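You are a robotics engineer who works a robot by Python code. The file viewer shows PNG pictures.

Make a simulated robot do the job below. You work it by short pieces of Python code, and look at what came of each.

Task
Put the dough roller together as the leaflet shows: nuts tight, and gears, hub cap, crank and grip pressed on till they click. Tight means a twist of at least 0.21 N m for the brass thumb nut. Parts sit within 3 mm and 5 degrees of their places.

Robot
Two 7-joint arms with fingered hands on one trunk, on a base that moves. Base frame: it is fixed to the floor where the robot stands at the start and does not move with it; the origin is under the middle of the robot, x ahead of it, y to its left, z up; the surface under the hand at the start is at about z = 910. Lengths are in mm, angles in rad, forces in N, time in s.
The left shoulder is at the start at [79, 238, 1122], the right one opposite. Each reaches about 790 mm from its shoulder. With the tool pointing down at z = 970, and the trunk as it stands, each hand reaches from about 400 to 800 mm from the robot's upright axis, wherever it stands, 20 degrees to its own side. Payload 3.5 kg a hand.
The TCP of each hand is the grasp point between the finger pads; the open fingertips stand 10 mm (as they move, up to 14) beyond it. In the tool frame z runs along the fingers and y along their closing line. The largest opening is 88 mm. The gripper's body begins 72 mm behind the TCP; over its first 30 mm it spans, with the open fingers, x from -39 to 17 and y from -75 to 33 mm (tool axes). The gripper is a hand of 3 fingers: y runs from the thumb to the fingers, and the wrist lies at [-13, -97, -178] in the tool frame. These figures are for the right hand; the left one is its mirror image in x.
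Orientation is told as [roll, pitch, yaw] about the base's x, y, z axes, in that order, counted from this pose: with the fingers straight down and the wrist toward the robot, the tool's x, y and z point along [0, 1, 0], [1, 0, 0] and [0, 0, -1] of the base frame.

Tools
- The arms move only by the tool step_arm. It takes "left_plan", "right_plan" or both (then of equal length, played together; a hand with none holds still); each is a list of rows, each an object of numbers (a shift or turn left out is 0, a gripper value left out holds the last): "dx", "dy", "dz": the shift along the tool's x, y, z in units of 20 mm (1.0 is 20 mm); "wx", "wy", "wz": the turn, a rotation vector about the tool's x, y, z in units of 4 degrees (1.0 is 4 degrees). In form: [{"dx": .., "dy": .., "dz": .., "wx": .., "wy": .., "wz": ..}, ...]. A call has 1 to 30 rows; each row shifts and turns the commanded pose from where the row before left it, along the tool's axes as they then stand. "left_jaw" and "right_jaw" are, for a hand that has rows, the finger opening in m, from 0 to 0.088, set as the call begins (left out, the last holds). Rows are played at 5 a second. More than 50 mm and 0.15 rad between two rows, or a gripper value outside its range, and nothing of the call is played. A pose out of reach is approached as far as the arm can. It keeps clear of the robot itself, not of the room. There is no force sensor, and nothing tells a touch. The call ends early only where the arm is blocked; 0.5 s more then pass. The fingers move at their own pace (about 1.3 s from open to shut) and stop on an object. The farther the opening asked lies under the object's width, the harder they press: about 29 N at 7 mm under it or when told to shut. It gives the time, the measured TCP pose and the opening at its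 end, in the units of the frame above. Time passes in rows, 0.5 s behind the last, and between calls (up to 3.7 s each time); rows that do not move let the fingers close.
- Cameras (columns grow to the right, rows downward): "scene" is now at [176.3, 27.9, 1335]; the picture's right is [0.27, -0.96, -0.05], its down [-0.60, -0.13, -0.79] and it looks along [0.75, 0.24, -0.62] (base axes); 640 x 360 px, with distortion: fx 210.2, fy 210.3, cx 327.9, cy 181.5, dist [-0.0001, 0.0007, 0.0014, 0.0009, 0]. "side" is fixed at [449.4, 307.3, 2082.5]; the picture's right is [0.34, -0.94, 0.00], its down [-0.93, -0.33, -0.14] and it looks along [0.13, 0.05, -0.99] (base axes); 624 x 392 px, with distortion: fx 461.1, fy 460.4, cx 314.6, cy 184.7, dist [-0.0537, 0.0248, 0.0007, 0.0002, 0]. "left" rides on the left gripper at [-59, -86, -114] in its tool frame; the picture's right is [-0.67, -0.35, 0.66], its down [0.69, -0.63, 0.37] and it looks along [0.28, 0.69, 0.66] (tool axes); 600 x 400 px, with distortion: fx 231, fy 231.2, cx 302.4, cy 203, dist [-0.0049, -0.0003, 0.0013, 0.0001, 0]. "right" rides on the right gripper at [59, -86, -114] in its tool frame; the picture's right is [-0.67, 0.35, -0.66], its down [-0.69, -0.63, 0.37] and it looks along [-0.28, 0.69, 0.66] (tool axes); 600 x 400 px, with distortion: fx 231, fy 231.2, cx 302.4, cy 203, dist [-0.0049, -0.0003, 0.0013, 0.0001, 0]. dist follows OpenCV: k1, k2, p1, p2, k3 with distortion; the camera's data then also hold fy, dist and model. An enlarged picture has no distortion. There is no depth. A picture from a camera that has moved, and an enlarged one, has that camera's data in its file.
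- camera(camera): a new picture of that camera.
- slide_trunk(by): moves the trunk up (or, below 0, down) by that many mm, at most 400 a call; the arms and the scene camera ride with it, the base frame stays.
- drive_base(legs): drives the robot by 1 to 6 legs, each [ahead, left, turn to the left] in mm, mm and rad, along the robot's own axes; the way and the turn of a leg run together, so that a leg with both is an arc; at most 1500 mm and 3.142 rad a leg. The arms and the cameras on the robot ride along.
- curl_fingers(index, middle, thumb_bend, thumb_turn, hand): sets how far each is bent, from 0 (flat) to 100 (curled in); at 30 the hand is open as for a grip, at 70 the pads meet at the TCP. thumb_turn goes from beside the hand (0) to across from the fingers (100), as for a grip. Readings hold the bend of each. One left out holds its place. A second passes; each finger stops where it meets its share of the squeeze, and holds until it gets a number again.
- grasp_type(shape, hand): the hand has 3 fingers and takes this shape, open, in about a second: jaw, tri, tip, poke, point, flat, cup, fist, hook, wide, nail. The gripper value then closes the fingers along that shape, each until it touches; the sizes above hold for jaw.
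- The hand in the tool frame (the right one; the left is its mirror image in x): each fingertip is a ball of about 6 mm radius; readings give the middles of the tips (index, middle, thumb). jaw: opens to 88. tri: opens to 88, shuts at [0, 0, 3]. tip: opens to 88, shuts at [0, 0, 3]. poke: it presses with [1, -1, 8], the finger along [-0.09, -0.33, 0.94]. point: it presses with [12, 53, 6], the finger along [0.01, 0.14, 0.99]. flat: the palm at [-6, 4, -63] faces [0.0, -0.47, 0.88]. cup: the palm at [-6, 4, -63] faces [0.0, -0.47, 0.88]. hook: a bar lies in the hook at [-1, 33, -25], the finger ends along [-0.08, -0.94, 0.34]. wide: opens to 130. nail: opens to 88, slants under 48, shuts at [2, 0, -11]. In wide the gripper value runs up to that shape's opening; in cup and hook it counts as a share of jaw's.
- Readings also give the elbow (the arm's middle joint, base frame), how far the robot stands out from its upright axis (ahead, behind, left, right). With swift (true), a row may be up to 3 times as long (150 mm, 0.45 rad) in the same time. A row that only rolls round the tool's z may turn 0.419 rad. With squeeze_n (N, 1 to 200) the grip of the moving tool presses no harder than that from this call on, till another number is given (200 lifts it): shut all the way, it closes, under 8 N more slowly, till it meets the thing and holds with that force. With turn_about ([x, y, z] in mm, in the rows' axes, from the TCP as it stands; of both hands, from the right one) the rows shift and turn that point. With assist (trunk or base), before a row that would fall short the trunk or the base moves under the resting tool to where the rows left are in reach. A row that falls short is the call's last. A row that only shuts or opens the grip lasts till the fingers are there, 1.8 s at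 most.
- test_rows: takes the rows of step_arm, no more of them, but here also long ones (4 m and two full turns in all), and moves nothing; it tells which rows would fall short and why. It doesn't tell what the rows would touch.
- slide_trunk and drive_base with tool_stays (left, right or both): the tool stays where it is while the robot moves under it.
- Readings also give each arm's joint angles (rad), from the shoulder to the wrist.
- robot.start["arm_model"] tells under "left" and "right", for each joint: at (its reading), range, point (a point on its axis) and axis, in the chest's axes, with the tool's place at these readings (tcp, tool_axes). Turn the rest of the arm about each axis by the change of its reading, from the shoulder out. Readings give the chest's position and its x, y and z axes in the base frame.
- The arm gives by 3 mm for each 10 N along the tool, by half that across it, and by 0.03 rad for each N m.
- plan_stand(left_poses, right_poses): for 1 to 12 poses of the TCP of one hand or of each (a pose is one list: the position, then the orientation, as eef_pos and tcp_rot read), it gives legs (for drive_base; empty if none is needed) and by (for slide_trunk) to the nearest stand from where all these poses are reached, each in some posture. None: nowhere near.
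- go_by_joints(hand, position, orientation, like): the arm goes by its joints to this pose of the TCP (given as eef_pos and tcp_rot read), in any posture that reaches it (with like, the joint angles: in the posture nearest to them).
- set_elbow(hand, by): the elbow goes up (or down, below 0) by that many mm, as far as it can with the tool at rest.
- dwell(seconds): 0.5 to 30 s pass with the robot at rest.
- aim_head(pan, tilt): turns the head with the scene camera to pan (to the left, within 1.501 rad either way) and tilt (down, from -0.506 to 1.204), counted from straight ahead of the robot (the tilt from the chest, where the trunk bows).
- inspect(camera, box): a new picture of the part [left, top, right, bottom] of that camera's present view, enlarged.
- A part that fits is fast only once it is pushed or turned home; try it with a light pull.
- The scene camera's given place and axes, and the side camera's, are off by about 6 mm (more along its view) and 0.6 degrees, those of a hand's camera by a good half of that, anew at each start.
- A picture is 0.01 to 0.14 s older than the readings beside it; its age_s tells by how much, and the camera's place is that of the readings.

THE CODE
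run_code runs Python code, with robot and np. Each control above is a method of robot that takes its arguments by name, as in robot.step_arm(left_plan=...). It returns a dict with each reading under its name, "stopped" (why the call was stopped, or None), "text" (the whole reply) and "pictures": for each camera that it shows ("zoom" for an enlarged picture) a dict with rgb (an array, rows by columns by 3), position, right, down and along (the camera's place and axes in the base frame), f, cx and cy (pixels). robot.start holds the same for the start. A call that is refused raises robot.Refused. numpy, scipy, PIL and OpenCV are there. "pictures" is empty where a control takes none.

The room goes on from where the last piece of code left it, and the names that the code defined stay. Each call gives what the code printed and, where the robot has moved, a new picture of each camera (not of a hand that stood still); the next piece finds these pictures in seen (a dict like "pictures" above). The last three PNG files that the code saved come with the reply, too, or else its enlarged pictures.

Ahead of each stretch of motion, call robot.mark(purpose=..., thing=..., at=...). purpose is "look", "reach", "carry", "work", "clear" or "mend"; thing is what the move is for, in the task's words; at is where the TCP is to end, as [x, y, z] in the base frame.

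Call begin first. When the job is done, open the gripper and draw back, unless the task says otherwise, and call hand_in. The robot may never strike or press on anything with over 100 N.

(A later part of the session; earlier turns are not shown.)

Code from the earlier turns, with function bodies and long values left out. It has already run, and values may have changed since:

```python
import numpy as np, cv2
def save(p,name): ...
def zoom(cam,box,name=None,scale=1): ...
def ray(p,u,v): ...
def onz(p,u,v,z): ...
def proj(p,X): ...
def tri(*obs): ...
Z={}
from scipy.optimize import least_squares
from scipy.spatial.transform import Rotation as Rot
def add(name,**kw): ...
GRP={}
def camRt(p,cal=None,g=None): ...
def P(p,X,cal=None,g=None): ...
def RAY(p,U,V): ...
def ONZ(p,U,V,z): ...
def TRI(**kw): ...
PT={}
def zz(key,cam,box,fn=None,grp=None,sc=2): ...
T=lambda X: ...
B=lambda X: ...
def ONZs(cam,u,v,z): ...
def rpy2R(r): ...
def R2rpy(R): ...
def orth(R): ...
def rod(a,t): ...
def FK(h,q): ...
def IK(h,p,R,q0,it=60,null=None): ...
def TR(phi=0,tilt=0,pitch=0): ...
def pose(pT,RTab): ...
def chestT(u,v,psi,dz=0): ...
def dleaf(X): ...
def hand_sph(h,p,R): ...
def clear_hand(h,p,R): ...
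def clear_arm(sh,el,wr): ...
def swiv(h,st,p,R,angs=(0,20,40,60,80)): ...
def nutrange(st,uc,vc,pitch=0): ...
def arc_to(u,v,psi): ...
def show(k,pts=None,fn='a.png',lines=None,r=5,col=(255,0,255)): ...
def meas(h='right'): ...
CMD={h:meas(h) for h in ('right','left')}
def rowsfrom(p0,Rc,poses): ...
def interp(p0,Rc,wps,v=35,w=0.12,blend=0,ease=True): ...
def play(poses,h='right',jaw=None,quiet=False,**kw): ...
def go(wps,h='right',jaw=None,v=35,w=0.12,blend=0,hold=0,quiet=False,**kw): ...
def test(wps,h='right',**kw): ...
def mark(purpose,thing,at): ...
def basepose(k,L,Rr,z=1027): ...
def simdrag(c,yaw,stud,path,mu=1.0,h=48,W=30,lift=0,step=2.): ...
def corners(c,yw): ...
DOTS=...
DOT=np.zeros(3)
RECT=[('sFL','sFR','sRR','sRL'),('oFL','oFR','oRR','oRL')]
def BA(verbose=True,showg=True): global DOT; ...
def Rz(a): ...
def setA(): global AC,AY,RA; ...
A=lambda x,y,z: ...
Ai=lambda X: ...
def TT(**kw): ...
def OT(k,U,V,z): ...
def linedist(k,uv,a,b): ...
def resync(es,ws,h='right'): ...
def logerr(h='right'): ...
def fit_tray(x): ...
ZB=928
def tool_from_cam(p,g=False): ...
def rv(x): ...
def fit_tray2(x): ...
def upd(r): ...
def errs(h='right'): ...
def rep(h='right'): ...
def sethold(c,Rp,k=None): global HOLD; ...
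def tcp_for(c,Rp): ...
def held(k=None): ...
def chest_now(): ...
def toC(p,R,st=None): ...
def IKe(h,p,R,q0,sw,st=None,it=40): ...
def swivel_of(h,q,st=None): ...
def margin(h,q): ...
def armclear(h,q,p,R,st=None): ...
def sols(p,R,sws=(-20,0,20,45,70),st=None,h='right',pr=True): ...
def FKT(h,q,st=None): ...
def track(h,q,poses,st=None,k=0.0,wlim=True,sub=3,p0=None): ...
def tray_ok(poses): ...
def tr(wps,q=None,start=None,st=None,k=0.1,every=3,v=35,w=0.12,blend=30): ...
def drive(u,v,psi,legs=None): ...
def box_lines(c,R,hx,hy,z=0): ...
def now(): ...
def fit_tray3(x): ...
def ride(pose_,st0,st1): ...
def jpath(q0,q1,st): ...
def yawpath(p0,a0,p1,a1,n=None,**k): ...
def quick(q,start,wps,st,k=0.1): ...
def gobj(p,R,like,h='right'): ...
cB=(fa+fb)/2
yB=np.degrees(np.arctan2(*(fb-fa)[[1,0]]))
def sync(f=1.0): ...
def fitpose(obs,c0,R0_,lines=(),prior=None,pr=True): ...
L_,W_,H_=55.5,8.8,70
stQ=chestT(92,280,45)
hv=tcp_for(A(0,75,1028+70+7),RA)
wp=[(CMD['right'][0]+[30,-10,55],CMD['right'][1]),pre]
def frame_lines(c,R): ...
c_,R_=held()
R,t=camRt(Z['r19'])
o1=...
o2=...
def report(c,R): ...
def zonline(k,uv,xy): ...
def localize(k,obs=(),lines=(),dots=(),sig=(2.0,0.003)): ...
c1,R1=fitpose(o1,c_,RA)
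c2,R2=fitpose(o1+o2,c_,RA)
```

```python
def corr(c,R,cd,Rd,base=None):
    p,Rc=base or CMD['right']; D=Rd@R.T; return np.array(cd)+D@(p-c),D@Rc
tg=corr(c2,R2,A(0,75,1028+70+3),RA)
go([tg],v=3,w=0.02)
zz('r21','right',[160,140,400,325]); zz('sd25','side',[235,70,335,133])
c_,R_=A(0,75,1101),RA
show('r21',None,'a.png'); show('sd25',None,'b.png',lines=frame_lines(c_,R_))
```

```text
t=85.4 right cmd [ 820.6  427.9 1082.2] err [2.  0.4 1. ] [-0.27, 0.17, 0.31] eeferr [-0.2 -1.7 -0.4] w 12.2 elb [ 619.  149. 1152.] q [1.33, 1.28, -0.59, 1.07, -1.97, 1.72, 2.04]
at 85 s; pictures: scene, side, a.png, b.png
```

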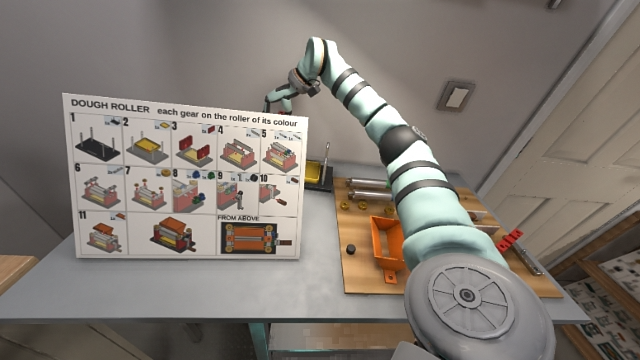

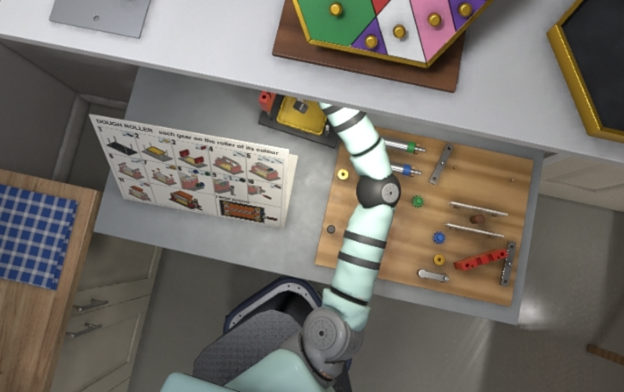

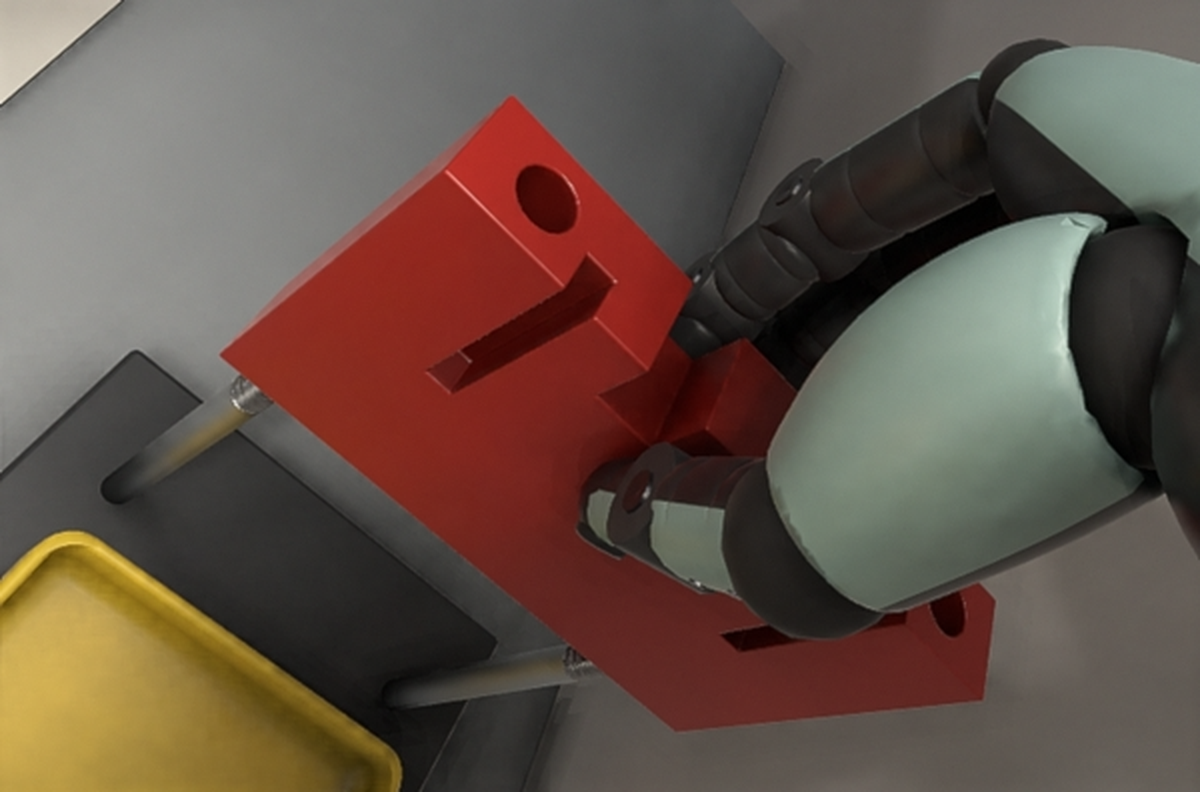

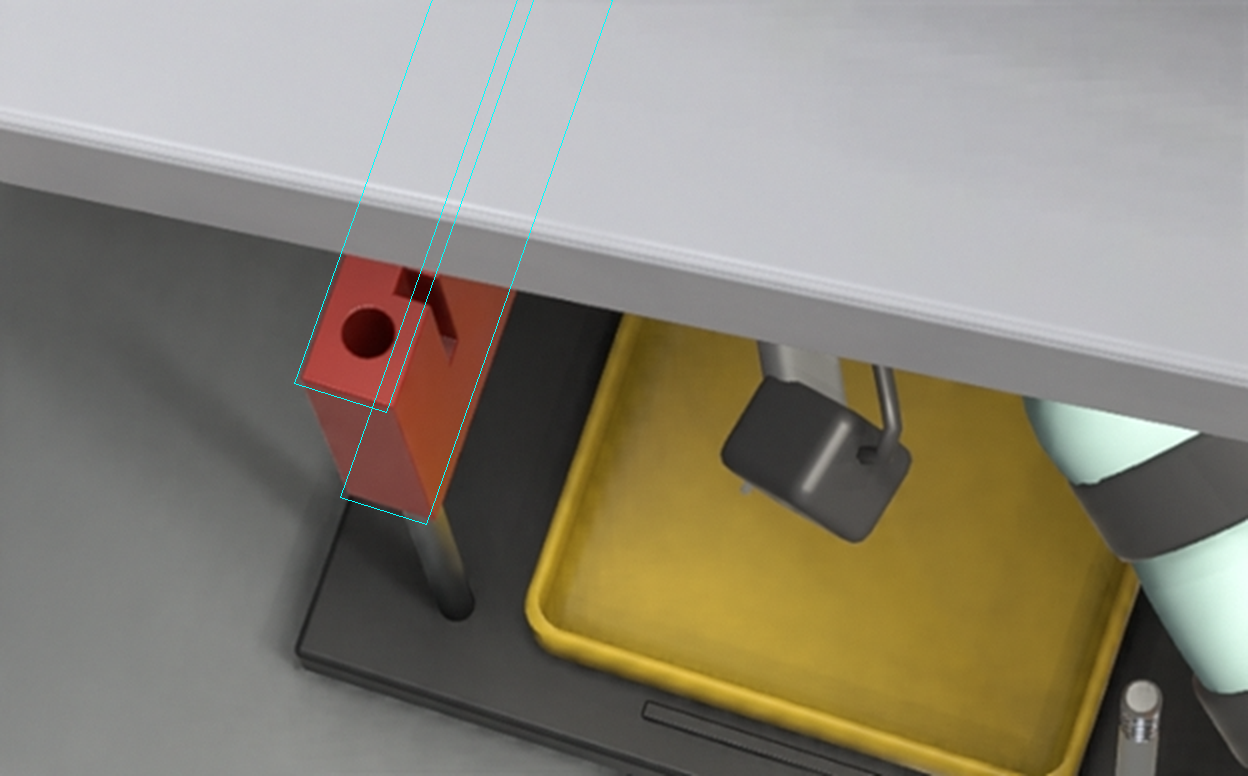

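```python
localize('r21',obs=[('r21',(135,348),A(-64,104,ZB)),('r21',(498,641),A(64,104,ZB)),('r21',(116,488),A(-44,75,ZB)),('r21',(398,693),A(44,75,ZB))],
   lines=[('r21',(235,406),A(-44,75,930),A(-44,75,1020)),('r21',(560,666),A(44,75,930),A(44,75,1020))],dots=[('sd25',(746,488))])
o1=[('r21',(547,199),(-44,0,0)),('r21',(444,169),(-L_,-W_,0)),('r21',(512,94),(-L_,W_,0)),('r21',(220,355),(-L_,-W_,-H_)),('r21',(677,731),(L_,-W_,-H_)),('r21',(982,699),(L_,-W_,0)),('r21',(996,598),(L_,W_,0))]
o2=[('sd25',(368,332),(-44,0,0)),('sd25',(302,378),(-L_,W_,0)),('sd25',(394,407),(-L_,-W_,0)),('sd25',(347,494),(-L_,W_,-H_)),('sd25',(435,520),(-L_,-W_,-H_))]
c1,R1=fitpose(o1,c_,RA); report(c1,R1); c2,R2=fitpose(o1+o2,c_,RA); report(c2,R2)
```

```text
loc [-1.8 -1.1 -2. ] [0.02, -0.05, -0.1] res [ 1.  1.  2. -1.  1.  0. -3.  2.  2.  1. -0. -0.]
fit [ 824.4  426.8 1100.8] [-0.2, -0.18, -0.06] sd [0.08, 0.15, 0.17, 0.13, 0.1, 0.11] res [-1. -2. -0.  1.  1.  1.  1.  1. -2. -1.  1. -0.  0.  1.]
  holes bottom [ -42.1   74.8 1030.6] [  45.9   74.7 1030.9] rot in A [-0.18, -0.2, -0.06]
fit [ 824.2  426.4 1101.3] [-0.11, 0.07, 0.27] sd [0.06, 0.09, 0.11, 0.1, 0.07, 0.07] res [-1. -2. -1.  2.  0. -0. -3.  1. -3. -1.  2.  0.  1.  0. -0.  0. -1. -1. -0. -2.  0. -2. -1. -1.]
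  holes bottom [ -42.6   74.1 1031.3] [  45.4   74.5 1031.2] rot in A [-0.12, 0.05, 0.27]
at 85 s; pictures: none, as the robot has not moved
```

```python
BIAS=np.array([-1.7,-1.15,-1.6])
pn,Rn=now(); HOLD=(Rn.T@(c2-(pn+BIAS)),Rn.T@R2)
def held():
    p,R=now(); return p+BIAS+R@HOLD[0],R@HOLD[1]
def nudge(dx=0,dy=0,dz=0,v=4,**kw):
    p,R=CMD['right']; return go([(p+RA@np.array([dx,dy,dz],float),R)],v=v,**kw)
nudge(-1.5,0.6,-2); report(*held())
```

```text
t=85.9 right cmd [ 819.2  428.6 1080.2] err [-0.6 -0.4 -0.1] [-0.21, 0.24, 0.35] eeferr [-1.   1.   0.8] w 12.2 elb [ 617.  146. 1148.] q [1.32, 1.28, -0.58, 1.09, -1.96, 1.71, 2.06] 
  holes bottom [ -46.7   73.7 1028.3] [  41.3   74.1 1028.1] rot in A [-0.07, 0.13, 0.31]
at 86 s; pictures: scene, side
```

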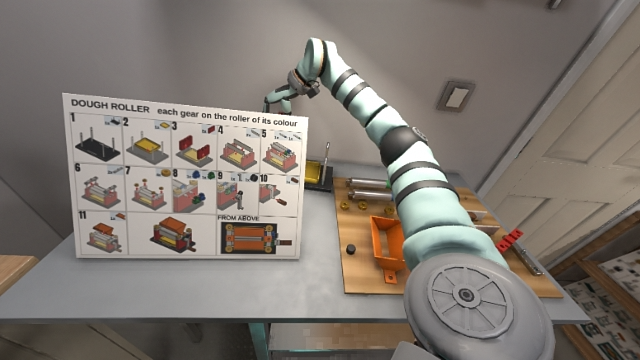

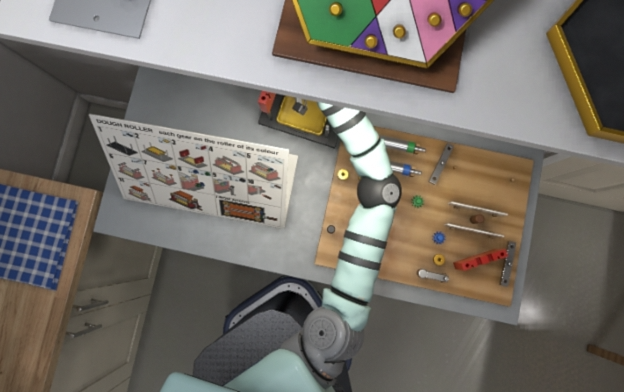

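```python
zz('sd26','side',[235,70,335,133]); zz('r22','right',[160,140,400,325])
show('sd26',None,'b.png',lines=frame_lines(A(0,75,1099),RA)); show('r22',None,'a.png')
```

```text
at 86 s; pictures: b.png, a.png
```

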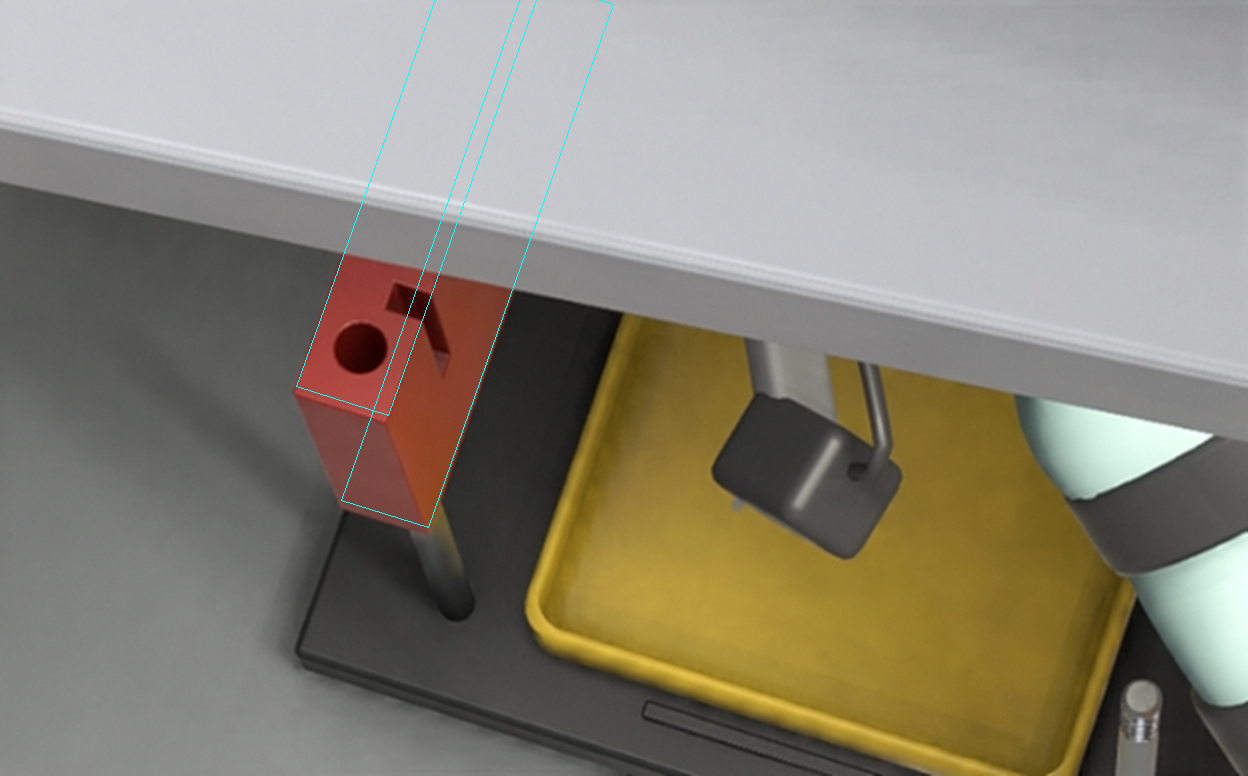

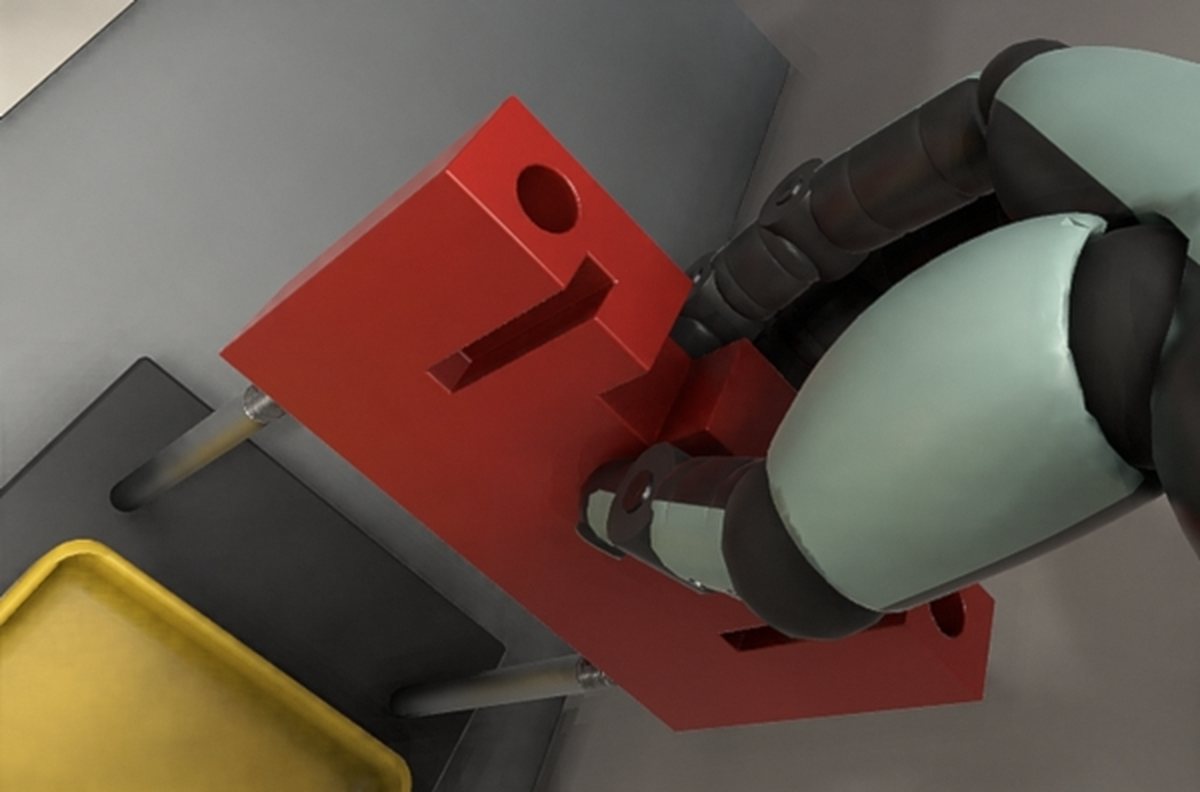

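```python
nudge(0.7,0,-8,v=2.5); report(*held())
zz('sd27','side',[235,70,335,133]); show('sd27',None,'b.png',lines=frame_lines(A(0,75,1091),RA))
```

```text
t=87.3 right cmd [ 819.9  428.6 1072.2] err [-0.8 -0.9  0. ] [-0.22, 0.2, 0.27] eeferr [-0.9 -1.8  0.4] w 12.2 elb [ 621.  145. 1142.] q [1.29, 1.29, -0.57, 1.1, -1.96, 1.69, 2.07] 
  holes bottom [ -46.1   73.2 1020.4] [  41.9   73.6 1020.2] rot in A [-0.08, 0.09, 0.23]
at 87 s; pictures: scene, right, side, b.png
```

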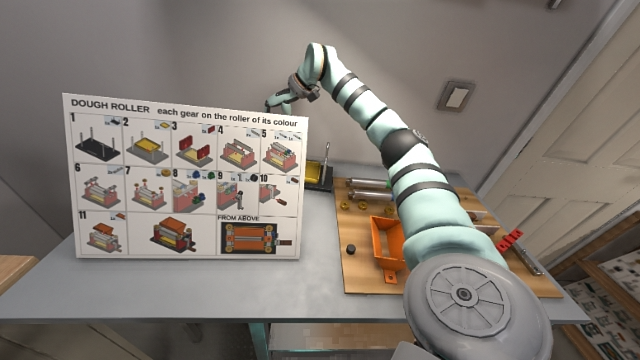

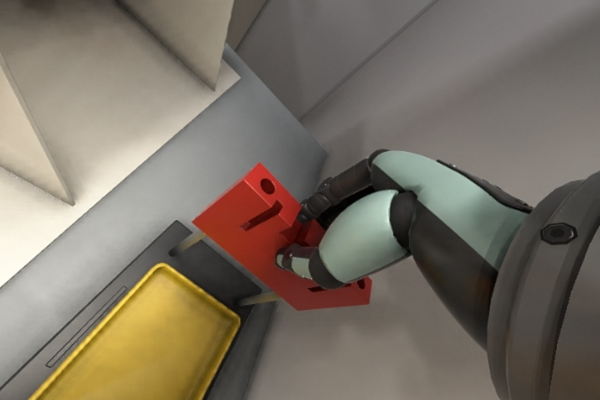

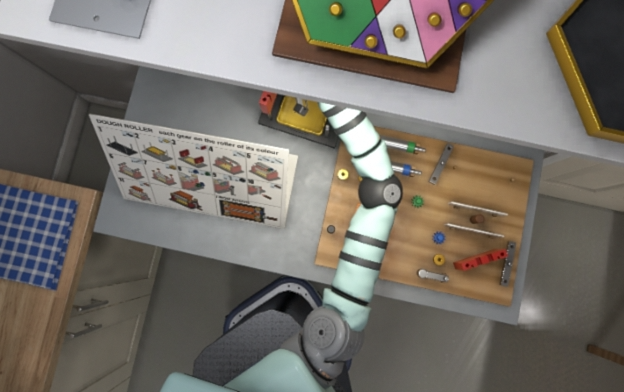

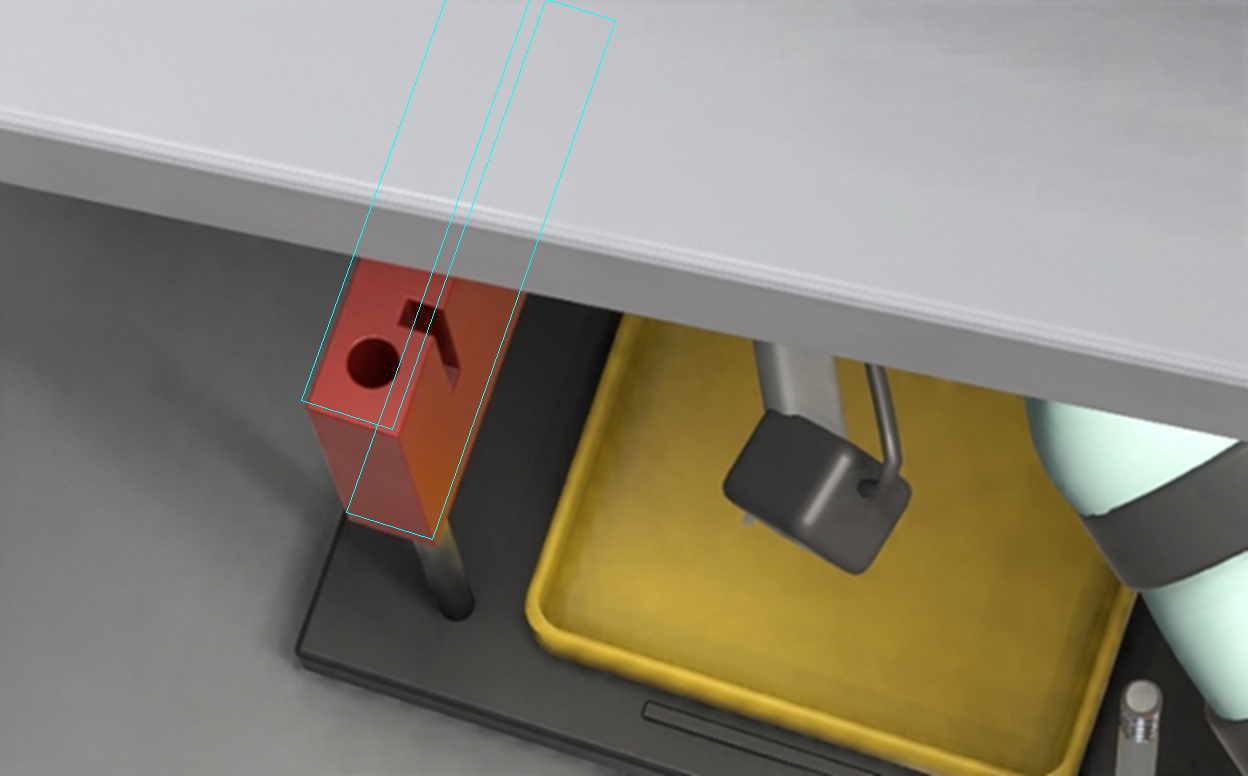

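```python
nudge(0.4,0.7,-48,v=10); e=errs()[0]
if e[2]<3:
    p,R=CMD['right']; go([(p+[0,0,-38],R),(p+[0,0,-45],R)],v=9)
report(*held())
zz('r23','right',[140,130,420,340]); show('r23',None,'a.png',lines=frame_lines(A(0,75,998),RA))
zz('sd28','side',[235,80,335,143]); show('sd28',None,'b.png',lines=frame_lines(A(0,75,998),RA))
```

```text
t=89.5 right cmd [ 820.4  429.2 1024.2] err [-0.   1.4 -0.8] [-0.17, 0.3, 0.38] eeferr [-1.  -0.2 -0.4] w 12.2 elb [ 618.  134. 1117.] q [1.16, 1.27, -0.53, 1.15, -1.92, 1.57, 2.1] 
t=91.1 right cmd [820.4 429.2 979.2] err [ 0.  -0.5  0. ] [-0.24, 0.22, 0.36] eeferr [-1.7  0.4 -0.4] w 11.9 elb [ 612.  127. 1094.] q [1.06, 1.24, -0.51, 1.18, -1.91, 1.48, 2.12] 
  holes bottom [-44.9  74.3 927.4] [ 43.1  74.8 927.2] rot in A [-0.1, 0.11, 0.32]
at 91 s; pictures: scene, right, side, a.png, b.png
```

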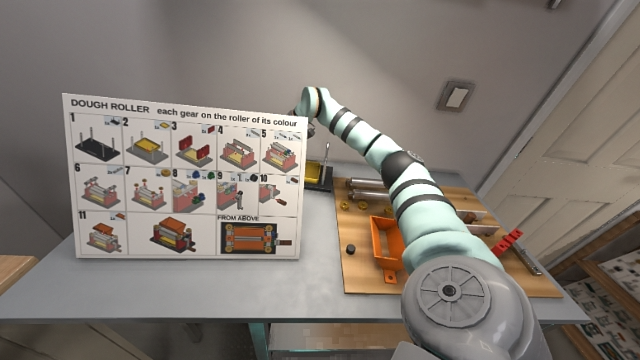

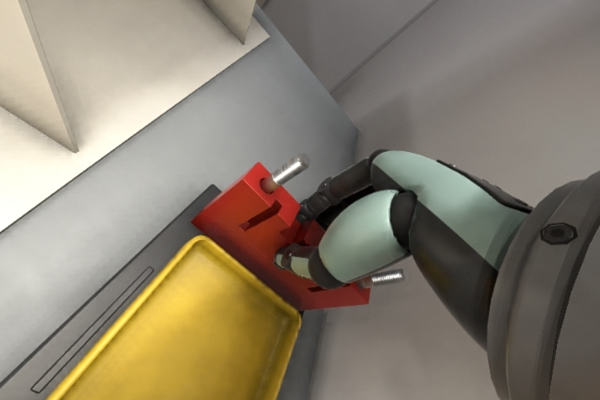

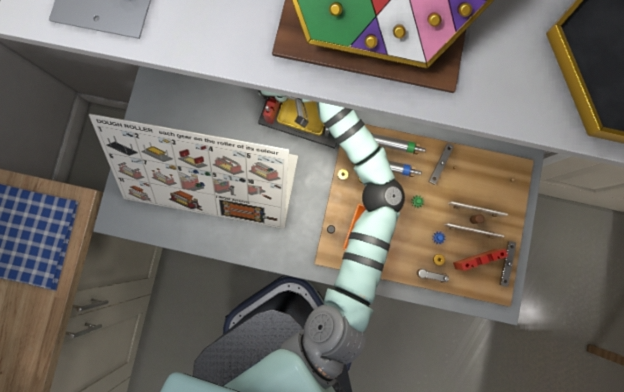

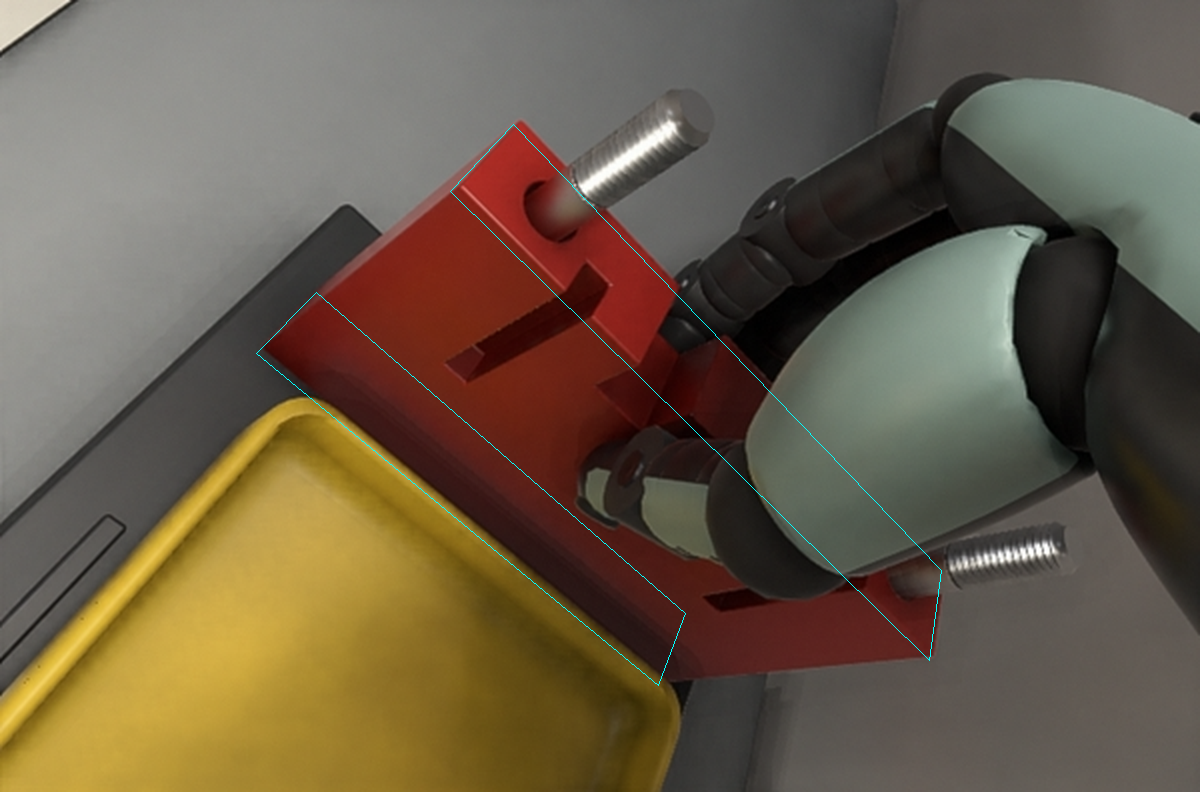

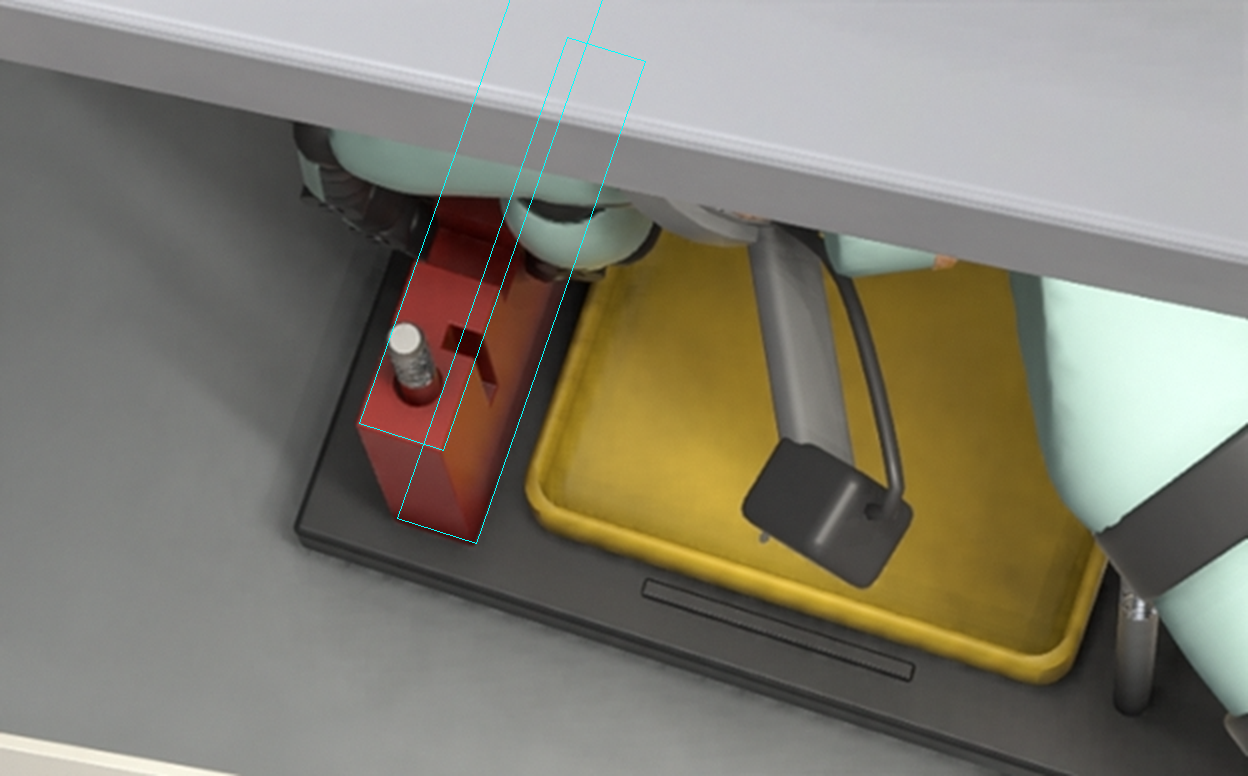

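```python
p,R=CMD['right']; up=[(p+[0,0,45],R),(p+[-10,-60,85],R)]
q1=tr(up,every=0)
gB=cB+[0,0,-18]; ph0=yB+90
for psi,u,v in [(10,97,275),(10,130,240),(0,120,260),(20,97,275)]:
    sP=chestT(u,v,psi); s=ride(up[-1],chest_now(),sP); print(psi,u,v,s[0])
    q2,t=quick(q1,s,[(gB+[0,0,70],TR(ph0)),(gB,TR(ph0))],sP); print('  pick',t)
    for a in (-55,-65,-75,-85):
        q3,t=quick(q2,(gB,TR(ph0)),yawpath(gB,ph0,gB,a),sP)
        q4,t2=quick(q3,(gB,TR(a)),[(gB+[0,0,40],TR(a))]+yawpath(gB+[0,0,40],a,gB+[0,0,40],a+180)+[(gB,TR(a+180))],sP)
        pre=ride((A(0,-75,1095)+[-25,-80,0],TR(84)),stQ,sP)
        q5,t3=quick(q4,(gB,TR(a+180)),[(gB+[0,0,60],TR(a+180)),pre],sP)
        print('   ',a,t,'|',t2,'|',t3)
```

```text
4 [ 810.  369. 1064.] [1.13, 1.47, -0.56, 1.25, -1.75, 1.58, 2.08] e 0.0 sw -14 elb [ 606.   83. 1148.] clr 67
   maxerr 0.0 maxstep 0.08 minclr 57
10 97 275 [ 730.2  -76.2 1063.6]
  pick e0.00 st0.42 c149 [0.8, 2.4, -1.2, 2.0, -0.5, 0.5, 2.0]
    -55 e0.10 st1.00 c151 [0.4, 2.3, -0.6, 2.3, 1.6, -1.2, 2.3] | e0.22 st0.29 c174 [2.0, 1.9, -2.0, 1.7, 2.9, -1.8, -1.4] | e0.27 st0.73 c182 [2.3, 2.0, -2.0, 1.4, 2.8, -1.6, -0.4]
    -65 e0.10 st0.89 c151 [0.3, 2.3, -0.4, 2.3, 1.7, -1.4, 2.5] | e0.18 st0.28 c176 [2.1, 2.0, -2.1, 1.7, 2.9, -1.8, -1.3] | e0.24 st0.90 c182 [2.5, 2.0, -2.2, 1.3, 2.7, -1.6, -0.4]
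    -75 e0.10 st1.00 c151 [0.2, 2.2, -0.3, 2.2, 1.9, -1.6, 2.7] | e0.13 st0.29 c176 [2.2, 2.0, -2.2, 1.7, 2.9, -1.7, -1.2] | e0.19 st0.72 c183 [2.4, 2.0, -2.1, 1.3, 2.7, -1.6, -0.4]
    -85 e0.10 st0.89 c151 [-0.0, 2.3, -0.1, 2.1, 2.0, -1.7, 2.8] | e0.07 st0.28 c168 [2.2, 2.1, -2.2, 1.7, 2.9, -1.6, -1.2] | e0.13 st0.65 c184 [2.4, 2.0, -2.1, 1.3, 2.8, -1.6, -0.4]
10 130 240 [ 763.2 -111.2 1063.6]
  pick e0.00 st0.43 c135 [0.9, 2.4, -1.2, 2.2, -0.6, 0.4, 2.2]
    -55 e0.11 st0.89 c147 [0.4, 2.4, -0.5, 2.5, 1.6, -1.3, 2.5] | e0.17 st0.42 c153 [2.2, 2.0, -2.1, 1.8, 2.9, -1.8, -1.3] | e0.24 st0.48 c179 [2.4, 2.0, -2.1, 1.3, 2.8, -1.6, -0.4]
    -65 e0.12 st0.78 c146 [0.3, 2.3, -0.4, 2.4, 1.8, -1.4, 2.6] | e0.14 st0.31 c174 [2.1, 2.1, -2.1, 1.8, 2.9, -1.8, -1.2] | e0.20 st0.65 c179 [2.4, 2.0, -2.1, 1.3, 2.8, -1.6, -0.4]
    -75 e0.11 st0.90 c147 [0.2, 2.3, -0.2, 2.4, 1.9, -1.6, 2.8] | e0.05 st0.44 c150 [2.5, 2.1, -2.5, 1.8, 2.9, -1.8, -1.1] | e0.13 st0.62 c178 [2.3, 2.0, -2.1, 1.3, 2.8, -1.6, -0.4]
    -85 e0.12 st0.90 c147 [0.0, 2.3, -0.1, 2.3, 2.1, -1.7, 3.0] | e0.00 st0.29 c163 [2.3, 2.2, -2.3, 1.8, 2.8, -1.7, -1.0] | e0.03 st0.40 c157 [2.2, 2.0, -1.9, 1.4, 2.8, -1.6, -0.5]
0 120 260 [ 682.6 -195.9 1063.6]
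  pick e0.00 st0.38 c163 [0.5, 2.2, -0.7, 2.1, -0.9, 0.5, 2.4]
    -55 e0.09 st1.00 c155 [-0.2, 2.4, 0.1, 2.2, 1.7, -1.3, 2.4] | e0.23 st1.00 c121 [0.7, 1.5, -0.4, 1.6, 2.9, -2.2, -1.0] | e0.27 st0.70 c139 [0.4, 1.6, 0.4, 1.3, 2.6, -2.0, -0.1]
    -65 e0.10 st1.00 c153 [-0.3, 2.4, 0.2, 2.2, 1.8, -1.4, 2.5] | e0.18 st0.19 c123 [0.7, 1.6, -0.4, 1.6, 2.9, -2.0, -1.0] | e0.21 st0.21 c153 [0.4, 1.6, 0.4, 1.3, 2.6, -2.0, -0.1]
    -75 e0.09 st1.00 c154 [-0.4, 2.5, 0.3, 2.1, 1.9, -1.4, 2.7] | e0.15 st0.17 c125 [0.6, 1.5, -0.3, 1.6, 2.8, -2.0, -0.8] | e0.16 st0.14 c132 [0.3, 1.6, 0.3, 1.3, 2.6, -1.9, -0.1]
    -85 e0.14 st0.99 c150 [-0.4, 2.5, 0.3, 2.1, 2.1, -1.5, 2.8] | e0.08 st0.17 c110 [0.5, 1.4, -0.1, 1.6, 2.8, -2.1, -0.6] | e0.12 st0.28 c107 [0.4, 1.6, 0.4, 1.3, 2.6, -2.0, -0.1]
20 97 275 [ 781.6   39.1 1063.6]
  pick e0.08 st0.47 c115 [1.1, 2.6, -1.6, 2.1, -0.6, 0.6, 1.9]
    -55 e0.16 st0.93 c136 [1.2, 2.5, -1.4, 2.4, 1.5, -1.3, 2.2] | e0.23 st0.33 c161 [1.9, 2.2, -1.9, 1.7, 2.9, -2.0, -1.4] | e0.28 st1.00 c178 [2.4, 2.0, -2.1, 1.3, 2.8, -1.6, -0.4]
    -65 e0.17 st0.95 c135 [1.0, 2.4, -1.2, 2.4, 1.6, -1.4, 2.4] | e0.18 st0.41 c144 [2.0, 2.3, -2.0, 1.7, 2.9, -1.9, -1.3] | e0.24 st0.98 c162 [2.4, 2.0, -2.1, 1.3, 2.7, -1.6, -0.4]
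    -75 e0.16 st0.94 c136 [1.1, 2.3, -1.2, 2.3, 1.8, -1.6, 2.6] | e0.15 st0.50 c121 [2.7, 2.4, -2.4, 1.6, 2.9, -2.3, -0.8] | e0.18 st0.33 c161 [2.4, 2.0, -2.1, 1.3, 2.8, -1.6, -0.4]
    -85 e0.17 st0.95 c135 [0.9, 2.3, -1.1, 2.3, 1.9, -1.7, 2.8] | e0.13 st0.37 c144 [2.4, 2.4, -2.2, 1.6, 2.9, -2.0, -0.9] | e0.10 st0.26 c151 [2.4, 2.0, -2.1, 1.3, 2.7, -1.6, -0.4]
at 91 s; pictures: none, as the robot has not moved
```

```python
for psi,u,v in [(10,97,275),(0,97,230),(-5,97,200)]:
    sP=chestT(u,v,psi); print(psi,u,v,'ride',ride(up[-1],chest_now(),sP)[0])
    for sw in (-10,-30):
        q2,e=IKe('right',gB,TR(ph0),[0.0,1.4,0.4,2.0,-1.6,1.5,2.0],sw,sP); print('  sw',sw,q2.round(1).tolist(),e.round(2),'elb',FKT('right',q2,sP)[2][3].round(0))
        for a in (-65,-80):
            q3,t=quick(q2,(gB,TR(ph0)),yawpath(gB,ph0,gB,a),sP)
            q4,t2=quick(q3,(gB,TR(a)),[(gB+[0,0,40],TR(a))]+yawpath(gB+[0,0,40],a,gB+[0,0,40],a+180)+[(gB,TR(a+180))],sP)
            pre=ride((A(0,-75,1095)+[-25,-80,0],TR(84)),stQ,sP)
            q5,t3=quick(q4,(gB,TR(a+180)),[(gB+[0,0,60],TR(a+180)),pre],sP)
            print('   ',a,t,'|',t2,'|',t3)
```

```text
10 97 275 ride [ 730.2  -76.2 1063.6]
  sw -10 [-0.6, 1.4, 0.9, 2.0, -1.8, 1.3, 2.5] 0.0 elb [ 181. -255. 1096.]
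    -65 e0.71 st0.27 c97 [-0.1, 1.3, 0.8, 1.9, -2.9, 2.5, 3.0] | e0.69 st0.31 c119 [0.3, 1.8, -0.2, 1.5, -1.5, 2.1, 0.6] | e0.00 st0.13 c179 [0.4, 2.1, -0.4, 1.3, -0.9, 1.5, 1.6]
    -80 e0.87 st0.27 c97 [0.2, 1.6, 0.3, 1.6, -2.9, 2.7, 3.0] | e0.84 st0.19 c119 [-0.1, 1.7, 0.2, 1.5, -1.5, 2.0, 0.9] | e0.00 st0.12 c163 [-0.0, 1.8, 0.4, 1.3, -1.4, 1.7, 1.8]
  sw -30 [-0.2, 1.2, 0.8, 2.0, -2.1, 1.7, 2.4] 0.0 elb [ 205. -239. 1019.]
    -65 e0.71 st0.23 c100 [-0.1, 1.3, 0.8, 1.9, -2.9, 2.5, 3.0] | e0.69 st0.31 c119 [0.3, 1.8, -0.2, 1.5, -1.5, 2.1, 0.6] | e0.00 st0.13 c179 [0.4, 2.1, -0.4, 1.3, -0.9, 1.5, 1.6]
    -80 e0.87 st0.26 c100 [0.2, 1.6, 0.3, 1.6, -2.9, 2.7, 3.0] | e0.84 st0.19 c119 [-0.1, 1.7, 0.2, 1.5, -1.5, 2.0, 0.9] | e0.00 st0.12 c163 [-0.0, 1.8, 0.4, 1.3, -1.4, 1.7, 1.8]
0 97 230 ride [ 659.6 -225.9 1063.6]
  sw -10 [0.1, 1.5, 0.2, 2.0, -1.9, 1.3, 2.7] 0.0 elb [ 198. -311. 1093.]
    -65 e0.83 st0.28 c94 [0.7, 1.4, -0.0, 1.8, -2.9, 2.6, 3.0] | e0.80 st0.19 c113 [1.0, 1.4, -0.7, 1.5, -1.7, 2.2, 0.8] | e0.00 st0.10 c142 [0.8, 2.0, -0.7, 1.3, -1.1, 1.5, 1.7]
    -80 e0.96 st0.42 c94 [1.3, 1.4, -0.9, 1.4, -2.9, 2.8, 3.0] | e0.93 st0.37 c116 [0.8, 1.4, -0.4, 1.6, -1.7, 2.0, 1.1] | e0.00 st0.11 c134 [0.5, 2.1, -0.4, 1.3, -1.0, 1.5, 1.7]
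  sw -30 [0.3, 1.2, 0.3, 2.0, -2.2, 1.7, 2.6] 0.0 elb [ 220. -292. 1016.]
    -65 e0.83 st0.23 c96 [0.7, 1.4, -0.0, 1.8, -2.9, 2.6, 3.0] | e0.80 st0.19 c113 [1.0, 1.4, -0.7, 1.5, -1.7, 2.2, 0.8] | e0.00 st0.10 c142 [0.8, 2.0, -0.7, 1.3, -1.1, 1.5, 1.7]
    -80 e0.96 st0.42 c96 [1.3, 1.4, -0.9, 1.4, -2.9, 2.8, 3.0] | e0.93 st0.37 c116 [0.8, 1.4, -0.4, 1.6, -1.7, 2.0, 1.1] | e0.00 st0.11 c134 [0.5, 2.1, -0.4, 1.3, -1.0, 1.5, 1.7]
-5 97 200 ride [ 617.7 -303.2 1063.6]
  sw -10 [0.6, 1.5, -0.2, 2.1, -2.0, 1.3, 2.9] 0.0 elb [ 212. -341. 1093.]
    -65 e0.89 st0.27 c84 [1.1, 1.3, -0.5, 1.7, -2.9, 2.7, 3.0] | e0.86 st0.25 c106 [1.2, 1.3, -0.8, 1.5, -1.7, 2.1, 0.9] | e0.00 st0.09 c137 [0.9, 2.0, -0.8, 1.3, -1.1, 1.5, 1.7]
    -80 e0.97 st0.40 c82 [1.7, 1.0, -1.4, 1.1, -2.9, 2.8, 3.0] | e0.94 st0.72 c106 [1.0, 1.3, -0.6, 1.6, -1.7, 2.0, 1.2] | e0.00 st0.08 c126 [0.7, 2.0, -0.5, 1.3, -1.0, 1.5, 1.7]
  sw -30 [0.5, 1.2, 0.0, 2.1, -2.3, 1.7, 2.7] 0.0 elb [ 231. -319. 1016.]
    -65 e0.89 st0.23 c86 [1.1, 1.3, -0.5, 1.7, -2.9, 2.7, 3.0] | e0.86 st0.25 c106 [1.2, 1.3, -0.8, 1.5, -1.7, 2.1, 0.9] | e0.00 st0.09 c137 [0.9, 2.0, -0.8, 1.3, -1.1, 1.5, 1.7]
    -80 e0.97 st0.40 c86 [1.7, 1.0, -1.4, 1.1, -2.9, 2.8, 3.0] | e0.94 st0.72 c106 [1.0, 1.3, -0.6, 1.6, -1.7, 2.0, 1.2] | e0.00 st0.08 c126 [0.7, 2.0, -0.5, 1.3, -1.0, 1.5, 1.7]
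at 91 s; pictures: none, as the robot has not moved
```

```python
def wrist_table(p,phis,sws,st,tilt=0,pitch=0):
    for sw in sws:
        print('sw',sw)
        for ph in phis:
            R=TR(ph,tilt,pitch); s=''
            for sg in (1,-1):
                got=None
                for q5 in (-2,2,0):
                    q,e=IKe('right',p,R,[0.3,1.3,0.2,1.6,q5,1.4*sg,0.5],sw,st,it=30)
                    if e<5e-3 and np.sign(q[5])==sg and q[3]>0: got=q;break
                s+= (f"  {np.round(got[4:],1).tolist()}" if got is not None else '  -').ljust(24)
                if got is not None: qq=got
            print('  ',ph,s,np.round(qq[:4],1).tolist() if 'qq' in locals() else '')
wrist_table(gB,range(-150,151,30),(-15,15,45),chestT(97,275,5))
```

```text
sw -15
   -150   -                       -                      
   -120   -                       -                      
   -90   -                       -                      
   -60   [3.0, 2.6, -2.6]        [1.9, -2.6, 2.7]       [0.3, 1.4, 0.1, 2.2]
   -30   [-2.8, 1.9, -2.7]       [1.6, -1.9, 1.7]       [-0.1, 1.4, 0.5, 2.2]
   0   [-2.3, 1.5, -3.1]       [1.7, -1.5, 0.9]       [-0.2, 1.4, 0.6, 2.1]
   30   [-1.9, 1.4, 2.5]        [2.1, -1.4, 0.2]       [-0.2, 1.4, 0.6, 2.0]
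   60   [-1.7, 1.7, 1.8]        [2.5, -1.7, -0.3]      [-0.0, 1.4, 0.4, 1.7]
   90   [-1.8, 2.1, 1.1]        [2.8, -2.1, -0.6]      [0.3, 1.5, 0.1, 1.5]
   120   [-2.1, 2.6, 0.3]        [-3.1, -2.6, -0.7]     [0.6, 1.4, -0.2, 1.4]
   150   -                       -                      [0.6, 1.4, -0.2, 1.4]
sw 15
   -150   [-2.6, 2.8, -1.2]       [3.0, -2.8, -1.9]      [1.6, 1.6, -1.4, 1.7]
   -120   [-2.7, 2.6, -1.5]       [2.6, -2.6, -2.4]      [1.6, 1.6, -1.4, 1.9]
   -90   [-2.7, 2.3, -1.6]       [2.1, -2.3, -3.1]      [1.5, 1.7, -1.3, 2.1]
   -60   [-2.6, 1.9, -1.9]       [1.6, -1.8, 2.5]       [-2.4, 2.0, 2.4, 2.2]
   -30   [-2.4, 1.4, -2.2]       [1.5, -1.4, 1.7]       [-1.1, 1.8, 1.2, 2.2]
   0   [-2.0, 0.9, -2.8]       [1.6, -0.9, 0.9]       [-1.2, 1.7, 1.2, 2.1]
   30   [-1.4, 0.9, 2.5]        [2.2, -0.9, -0.1]      [-1.1, 1.7, 1.1, 1.9]
   60   [-1.1, 1.2, 1.7]        [2.7, -1.2, -0.7]      [-0.7, 1.8, 0.7, 1.7]
   90   [-1.2, 1.7, 1.1]        [3.0, -1.7, -1.1]      [0.5, 1.8, -0.5, 1.5]
   120   [-1.5, 2.1, 0.5]        [3.1, -2.1, -1.3]      [1.2, 1.7, -1.2, 1.4]
   150   [-1.9, 2.5, -0.2]       [-3.1, -2.5, -1.4]     [1.4, 1.6, -1.4, 1.4]
sw 45
   -150   [-1.8, 2.0, -0.8]       [2.7, -2.0, -2.6]      [2.4, 1.4, -2.6, 1.7]
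   -120   [-1.9, 1.9, -1.0]       [2.5, -1.9, -3.0]      [-0.7, 2.4, 0.5, 1.8]
   -90   [-2.1, 1.6, -1.2]       [2.1, -1.7, 2.9]       [-0.4, 2.4, 0.3, 2.0]
   -60   [-2.2, 1.3, -1.5]       [1.6, -1.3, 2.5]       [3.0, 1.5, 3.0, 2.2]
   -30   [-2.3, 0.8, -1.7]       [1.2, -0.8, 1.9]       [-2.9, 1.5, 2.6, 2.2]
   0   [-1.8, 0.4, -2.4]       [1.5, -0.4, 0.9]       [-2.7, 1.5, 2.4, 2.1]
   30   [-0.5, 0.5, 2.0]        [2.9, -0.5, -0.8]      [0.5, 2.3, -0.8, 2.0]
   60   [-0.5, 1.0, 1.3]        [-3.1, -1.0, -1.3]     [-3.1, 1.6, 2.7, 1.7]
   90   [-0.6, 1.5, 0.8]        [-2.9, -1.5, -1.5]     [-0.5, 2.2, 0.1, 1.5]
   120   [-1.0, 1.9, 0.3]        [-3.0, -1.8, -1.7]     [2.4, 1.5, -2.7, 1.4]
   150   [-1.3, 2.0, -0.2]       [-3.0, -2.0, -2.0]     [2.2, 1.4, -2.6, 1.4]
at 91 s; pictures: none, as the robot has not moved
```

```python
phB=yB+270
for psi,u,v in [(45,90,280),(30,97,280),(20,97,275),(10,97,275),(10,140,275),(0,140,300),(0,97,230)]:
    sP=chestT(u,v,psi); s=ride(up[-1],chest_now(),sP); a0=84-(45.9-psi); print(psi,u,v,s[0])
    for k in (0.05,0.2):
        q2,t=quick(q1,s,yawpath(s[0],a0,gB+[0,0,70],phB)+[(gB,TR(phB))],sP,k)
        pre=ride((A(0,-75,1095)+[-25,-80,0],TR(84)),stQ,sP)
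        q3,t2=quick(q2,(gB,TR(phB)),[(gB+[0,0,70],TR(phB))]+yawpath(gB+[0,0,70],phB,pre[0],84-(45-psi)),sP,k)
        q4,t3=quick(q3,(A(0,-75,1095)+[-25,-80,0],TR(84)),[(A(0,-75,1090),TR(84)),(A(0,-75,980),TR(84))],stQ,k)
        print('   ',t,'|',t2,'|',t3)
```

```text
45 90 280 [ 810.2  355.5 1063.6]
    e0.12 st0.49 c70 [0.4, 2.6, -1.6, 1.9, -1.3, 1.4, -1.0] | e0.12 st0.50 c90 [1.7, 2.0, -1.4, 1.4, -1.2, 1.6, 1.7] | e0.00 st0.11 c63 [1.4, 1.8, -1.4, 1.4, -1.0, 1.2, 1.8]
    e0.12 st0.60 c70 [0.4, 2.6, -1.6, 1.9, -1.3, 1.4, -1.0] | e0.14 st0.42 c90 [1.0, 2.0, -0.8, 1.3, -1.1, 1.5, 1.7] | e0.00 st0.17 c63 [0.8, 1.7, -0.7, 1.3, -1.3, 1.3, 1.9]
30 97 280 [ 812.2  166.5 1063.6]
    e0.00 st0.21 c80 [0.9, 2.3, -1.3, 1.9, -1.9, 2.1, -0.9] | e0.00 st0.18 c140 [0.9, 2.0, -0.7, 1.3, -1.1, 1.5, 1.7] | e0.00 st0.20 c63 [0.8, 1.7, -0.6, 1.3, -1.3, 1.3, 1.9]
    e0.00 st0.26 c80 [0.7, 2.4, -1.2, 1.9, -1.7, 1.9, -0.9] | e0.00 st0.18 c140 [0.5, 2.1, -0.4, 1.3, -1.0, 1.5, 1.7] | e0.00 st0.37 c63 [0.7, 1.6, -0.4, 1.3, -1.5, 1.4, 1.9]
20 97 275 [ 781.6   39.1 1063.6]
    e0.18 st0.76 c107 [1.3, 2.0, -1.4, 1.9, -2.3, 2.5, -1.0] | e0.00 st0.42 c181 [-0.3, 1.9, 0.6, 1.3, -1.3, 1.6, 1.7] | e0.00 st0.28 c63 [-0.9, 2.2, 0.5, 1.2, -0.5, 1.1, 1.6]
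    e0.20 st0.67 c107 [1.2, 2.0, -1.3, 1.9, -2.2, 2.5, -1.0] | e0.00 st0.36 c181 [0.0, 1.8, 0.4, 1.3, -1.4, 1.7, 1.8] | e0.00 st0.43 c63 [-0.8, 2.3, 0.4, 1.2, -0.4, 1.1, 1.5]
10 97 275 [ 730.2  -76.2 1063.6]
    e0.00 st0.19 c144 [2.1, 1.7, -2.1, 1.7, -2.2, 2.4, -0.9] | e0.00 st0.18 c180 [1.7, 2.0, -1.5, 1.4, -1.3, 1.6, 1.7] | e0.00 st0.11 c63 [1.5, 1.8, -1.5, 1.4, -1.0, 1.1, 1.8]
    e0.00 st0.20 c146 [2.0, 1.7, -2.1, 1.7, -2.2, 2.4, -0.9] | e0.00 st0.19 c180 [1.5, 2.0, -1.3, 1.4, -1.2, 1.6, 1.7] | e0.00 st0.11 c63 [1.2, 1.7, -1.2, 1.4, -1.1, 1.2, 1.9]
10 140 275 [ 773.2  -76.2 1063.6]
    e0.03 st0.25 c114 [2.2, 1.8, -2.2, 1.9, -2.3, 2.5, -0.9] | e0.06 st0.27 c180 [1.8, 2.0, -1.6, 1.4, -1.3, 1.6, 1.7] | e0.00 st0.11 c63 [1.5, 1.8, -1.6, 1.4, -1.0, 1.1, 1.8]
    e0.03 st0.30 c114 [2.0, 1.8, -2.0, 1.9, -2.3, 2.5, -0.9] | e0.17 st0.34 c180 [1.5, 2.0, -1.2, 1.4, -1.2, 1.6, 1.7] | e0.00 st0.11 c63 [1.2, 1.7, -1.2, 1.4, -1.1, 1.2, 1.9]
0 140 300 [ 702.6 -155.9 1063.6]
    e0.00 st0.18 c149 [2.0, 1.5, -2.1, 1.7, -2.1, 2.4, -0.9] | e0.00 st0.16 c181 [1.7, 2.0, -1.5, 1.4, -1.2, 1.6, 1.7] | e0.00 st0.11 c63 [1.4, 1.8, -1.5, 1.4, -1.0, 1.1, 1.8]
    e0.00 st0.18 c151 [2.1, 1.5, -2.1, 1.7, -2.1, 2.3, -0.9] | e0.00 st0.16 c181 [1.5, 2.0, -1.3, 1.4, -1.2, 1.6, 1.7] | e0.00 st0.11 c63 [1.2, 1.7, -1.2, 1.4, -1.1, 1.2, 1.9]
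0 97 230 [ 659.6 -225.9 1063.6]
    e0.00 st0.17 c163 [2.0, 1.3, -2.0, 1.6, -2.0, 2.4, -0.8] | e0.00 st0.14 c181 [1.7, 2.0, -1.5, 1.4, -1.2, 1.6, 1.7] | e0.00 st0.11 c63 [1.5, 1.8, -1.5, 1.4, -1.0, 1.1, 1.8]
    e0.00 st0.16 c163 [2.0, 1.3, -2.0, 1.6, -2.0, 2.3, -0.8] | e0.00 st0.14 c181 [1.5, 2.0, -1.3, 1.4, -1.2, 1.6, 1.7] | e0.00 st0.11 c63 [1.2, 1.7, -1.2, 1.4, -1.1, 1.2, 1.9]
at 91 s; pictures: none, as the robot has not moved
```

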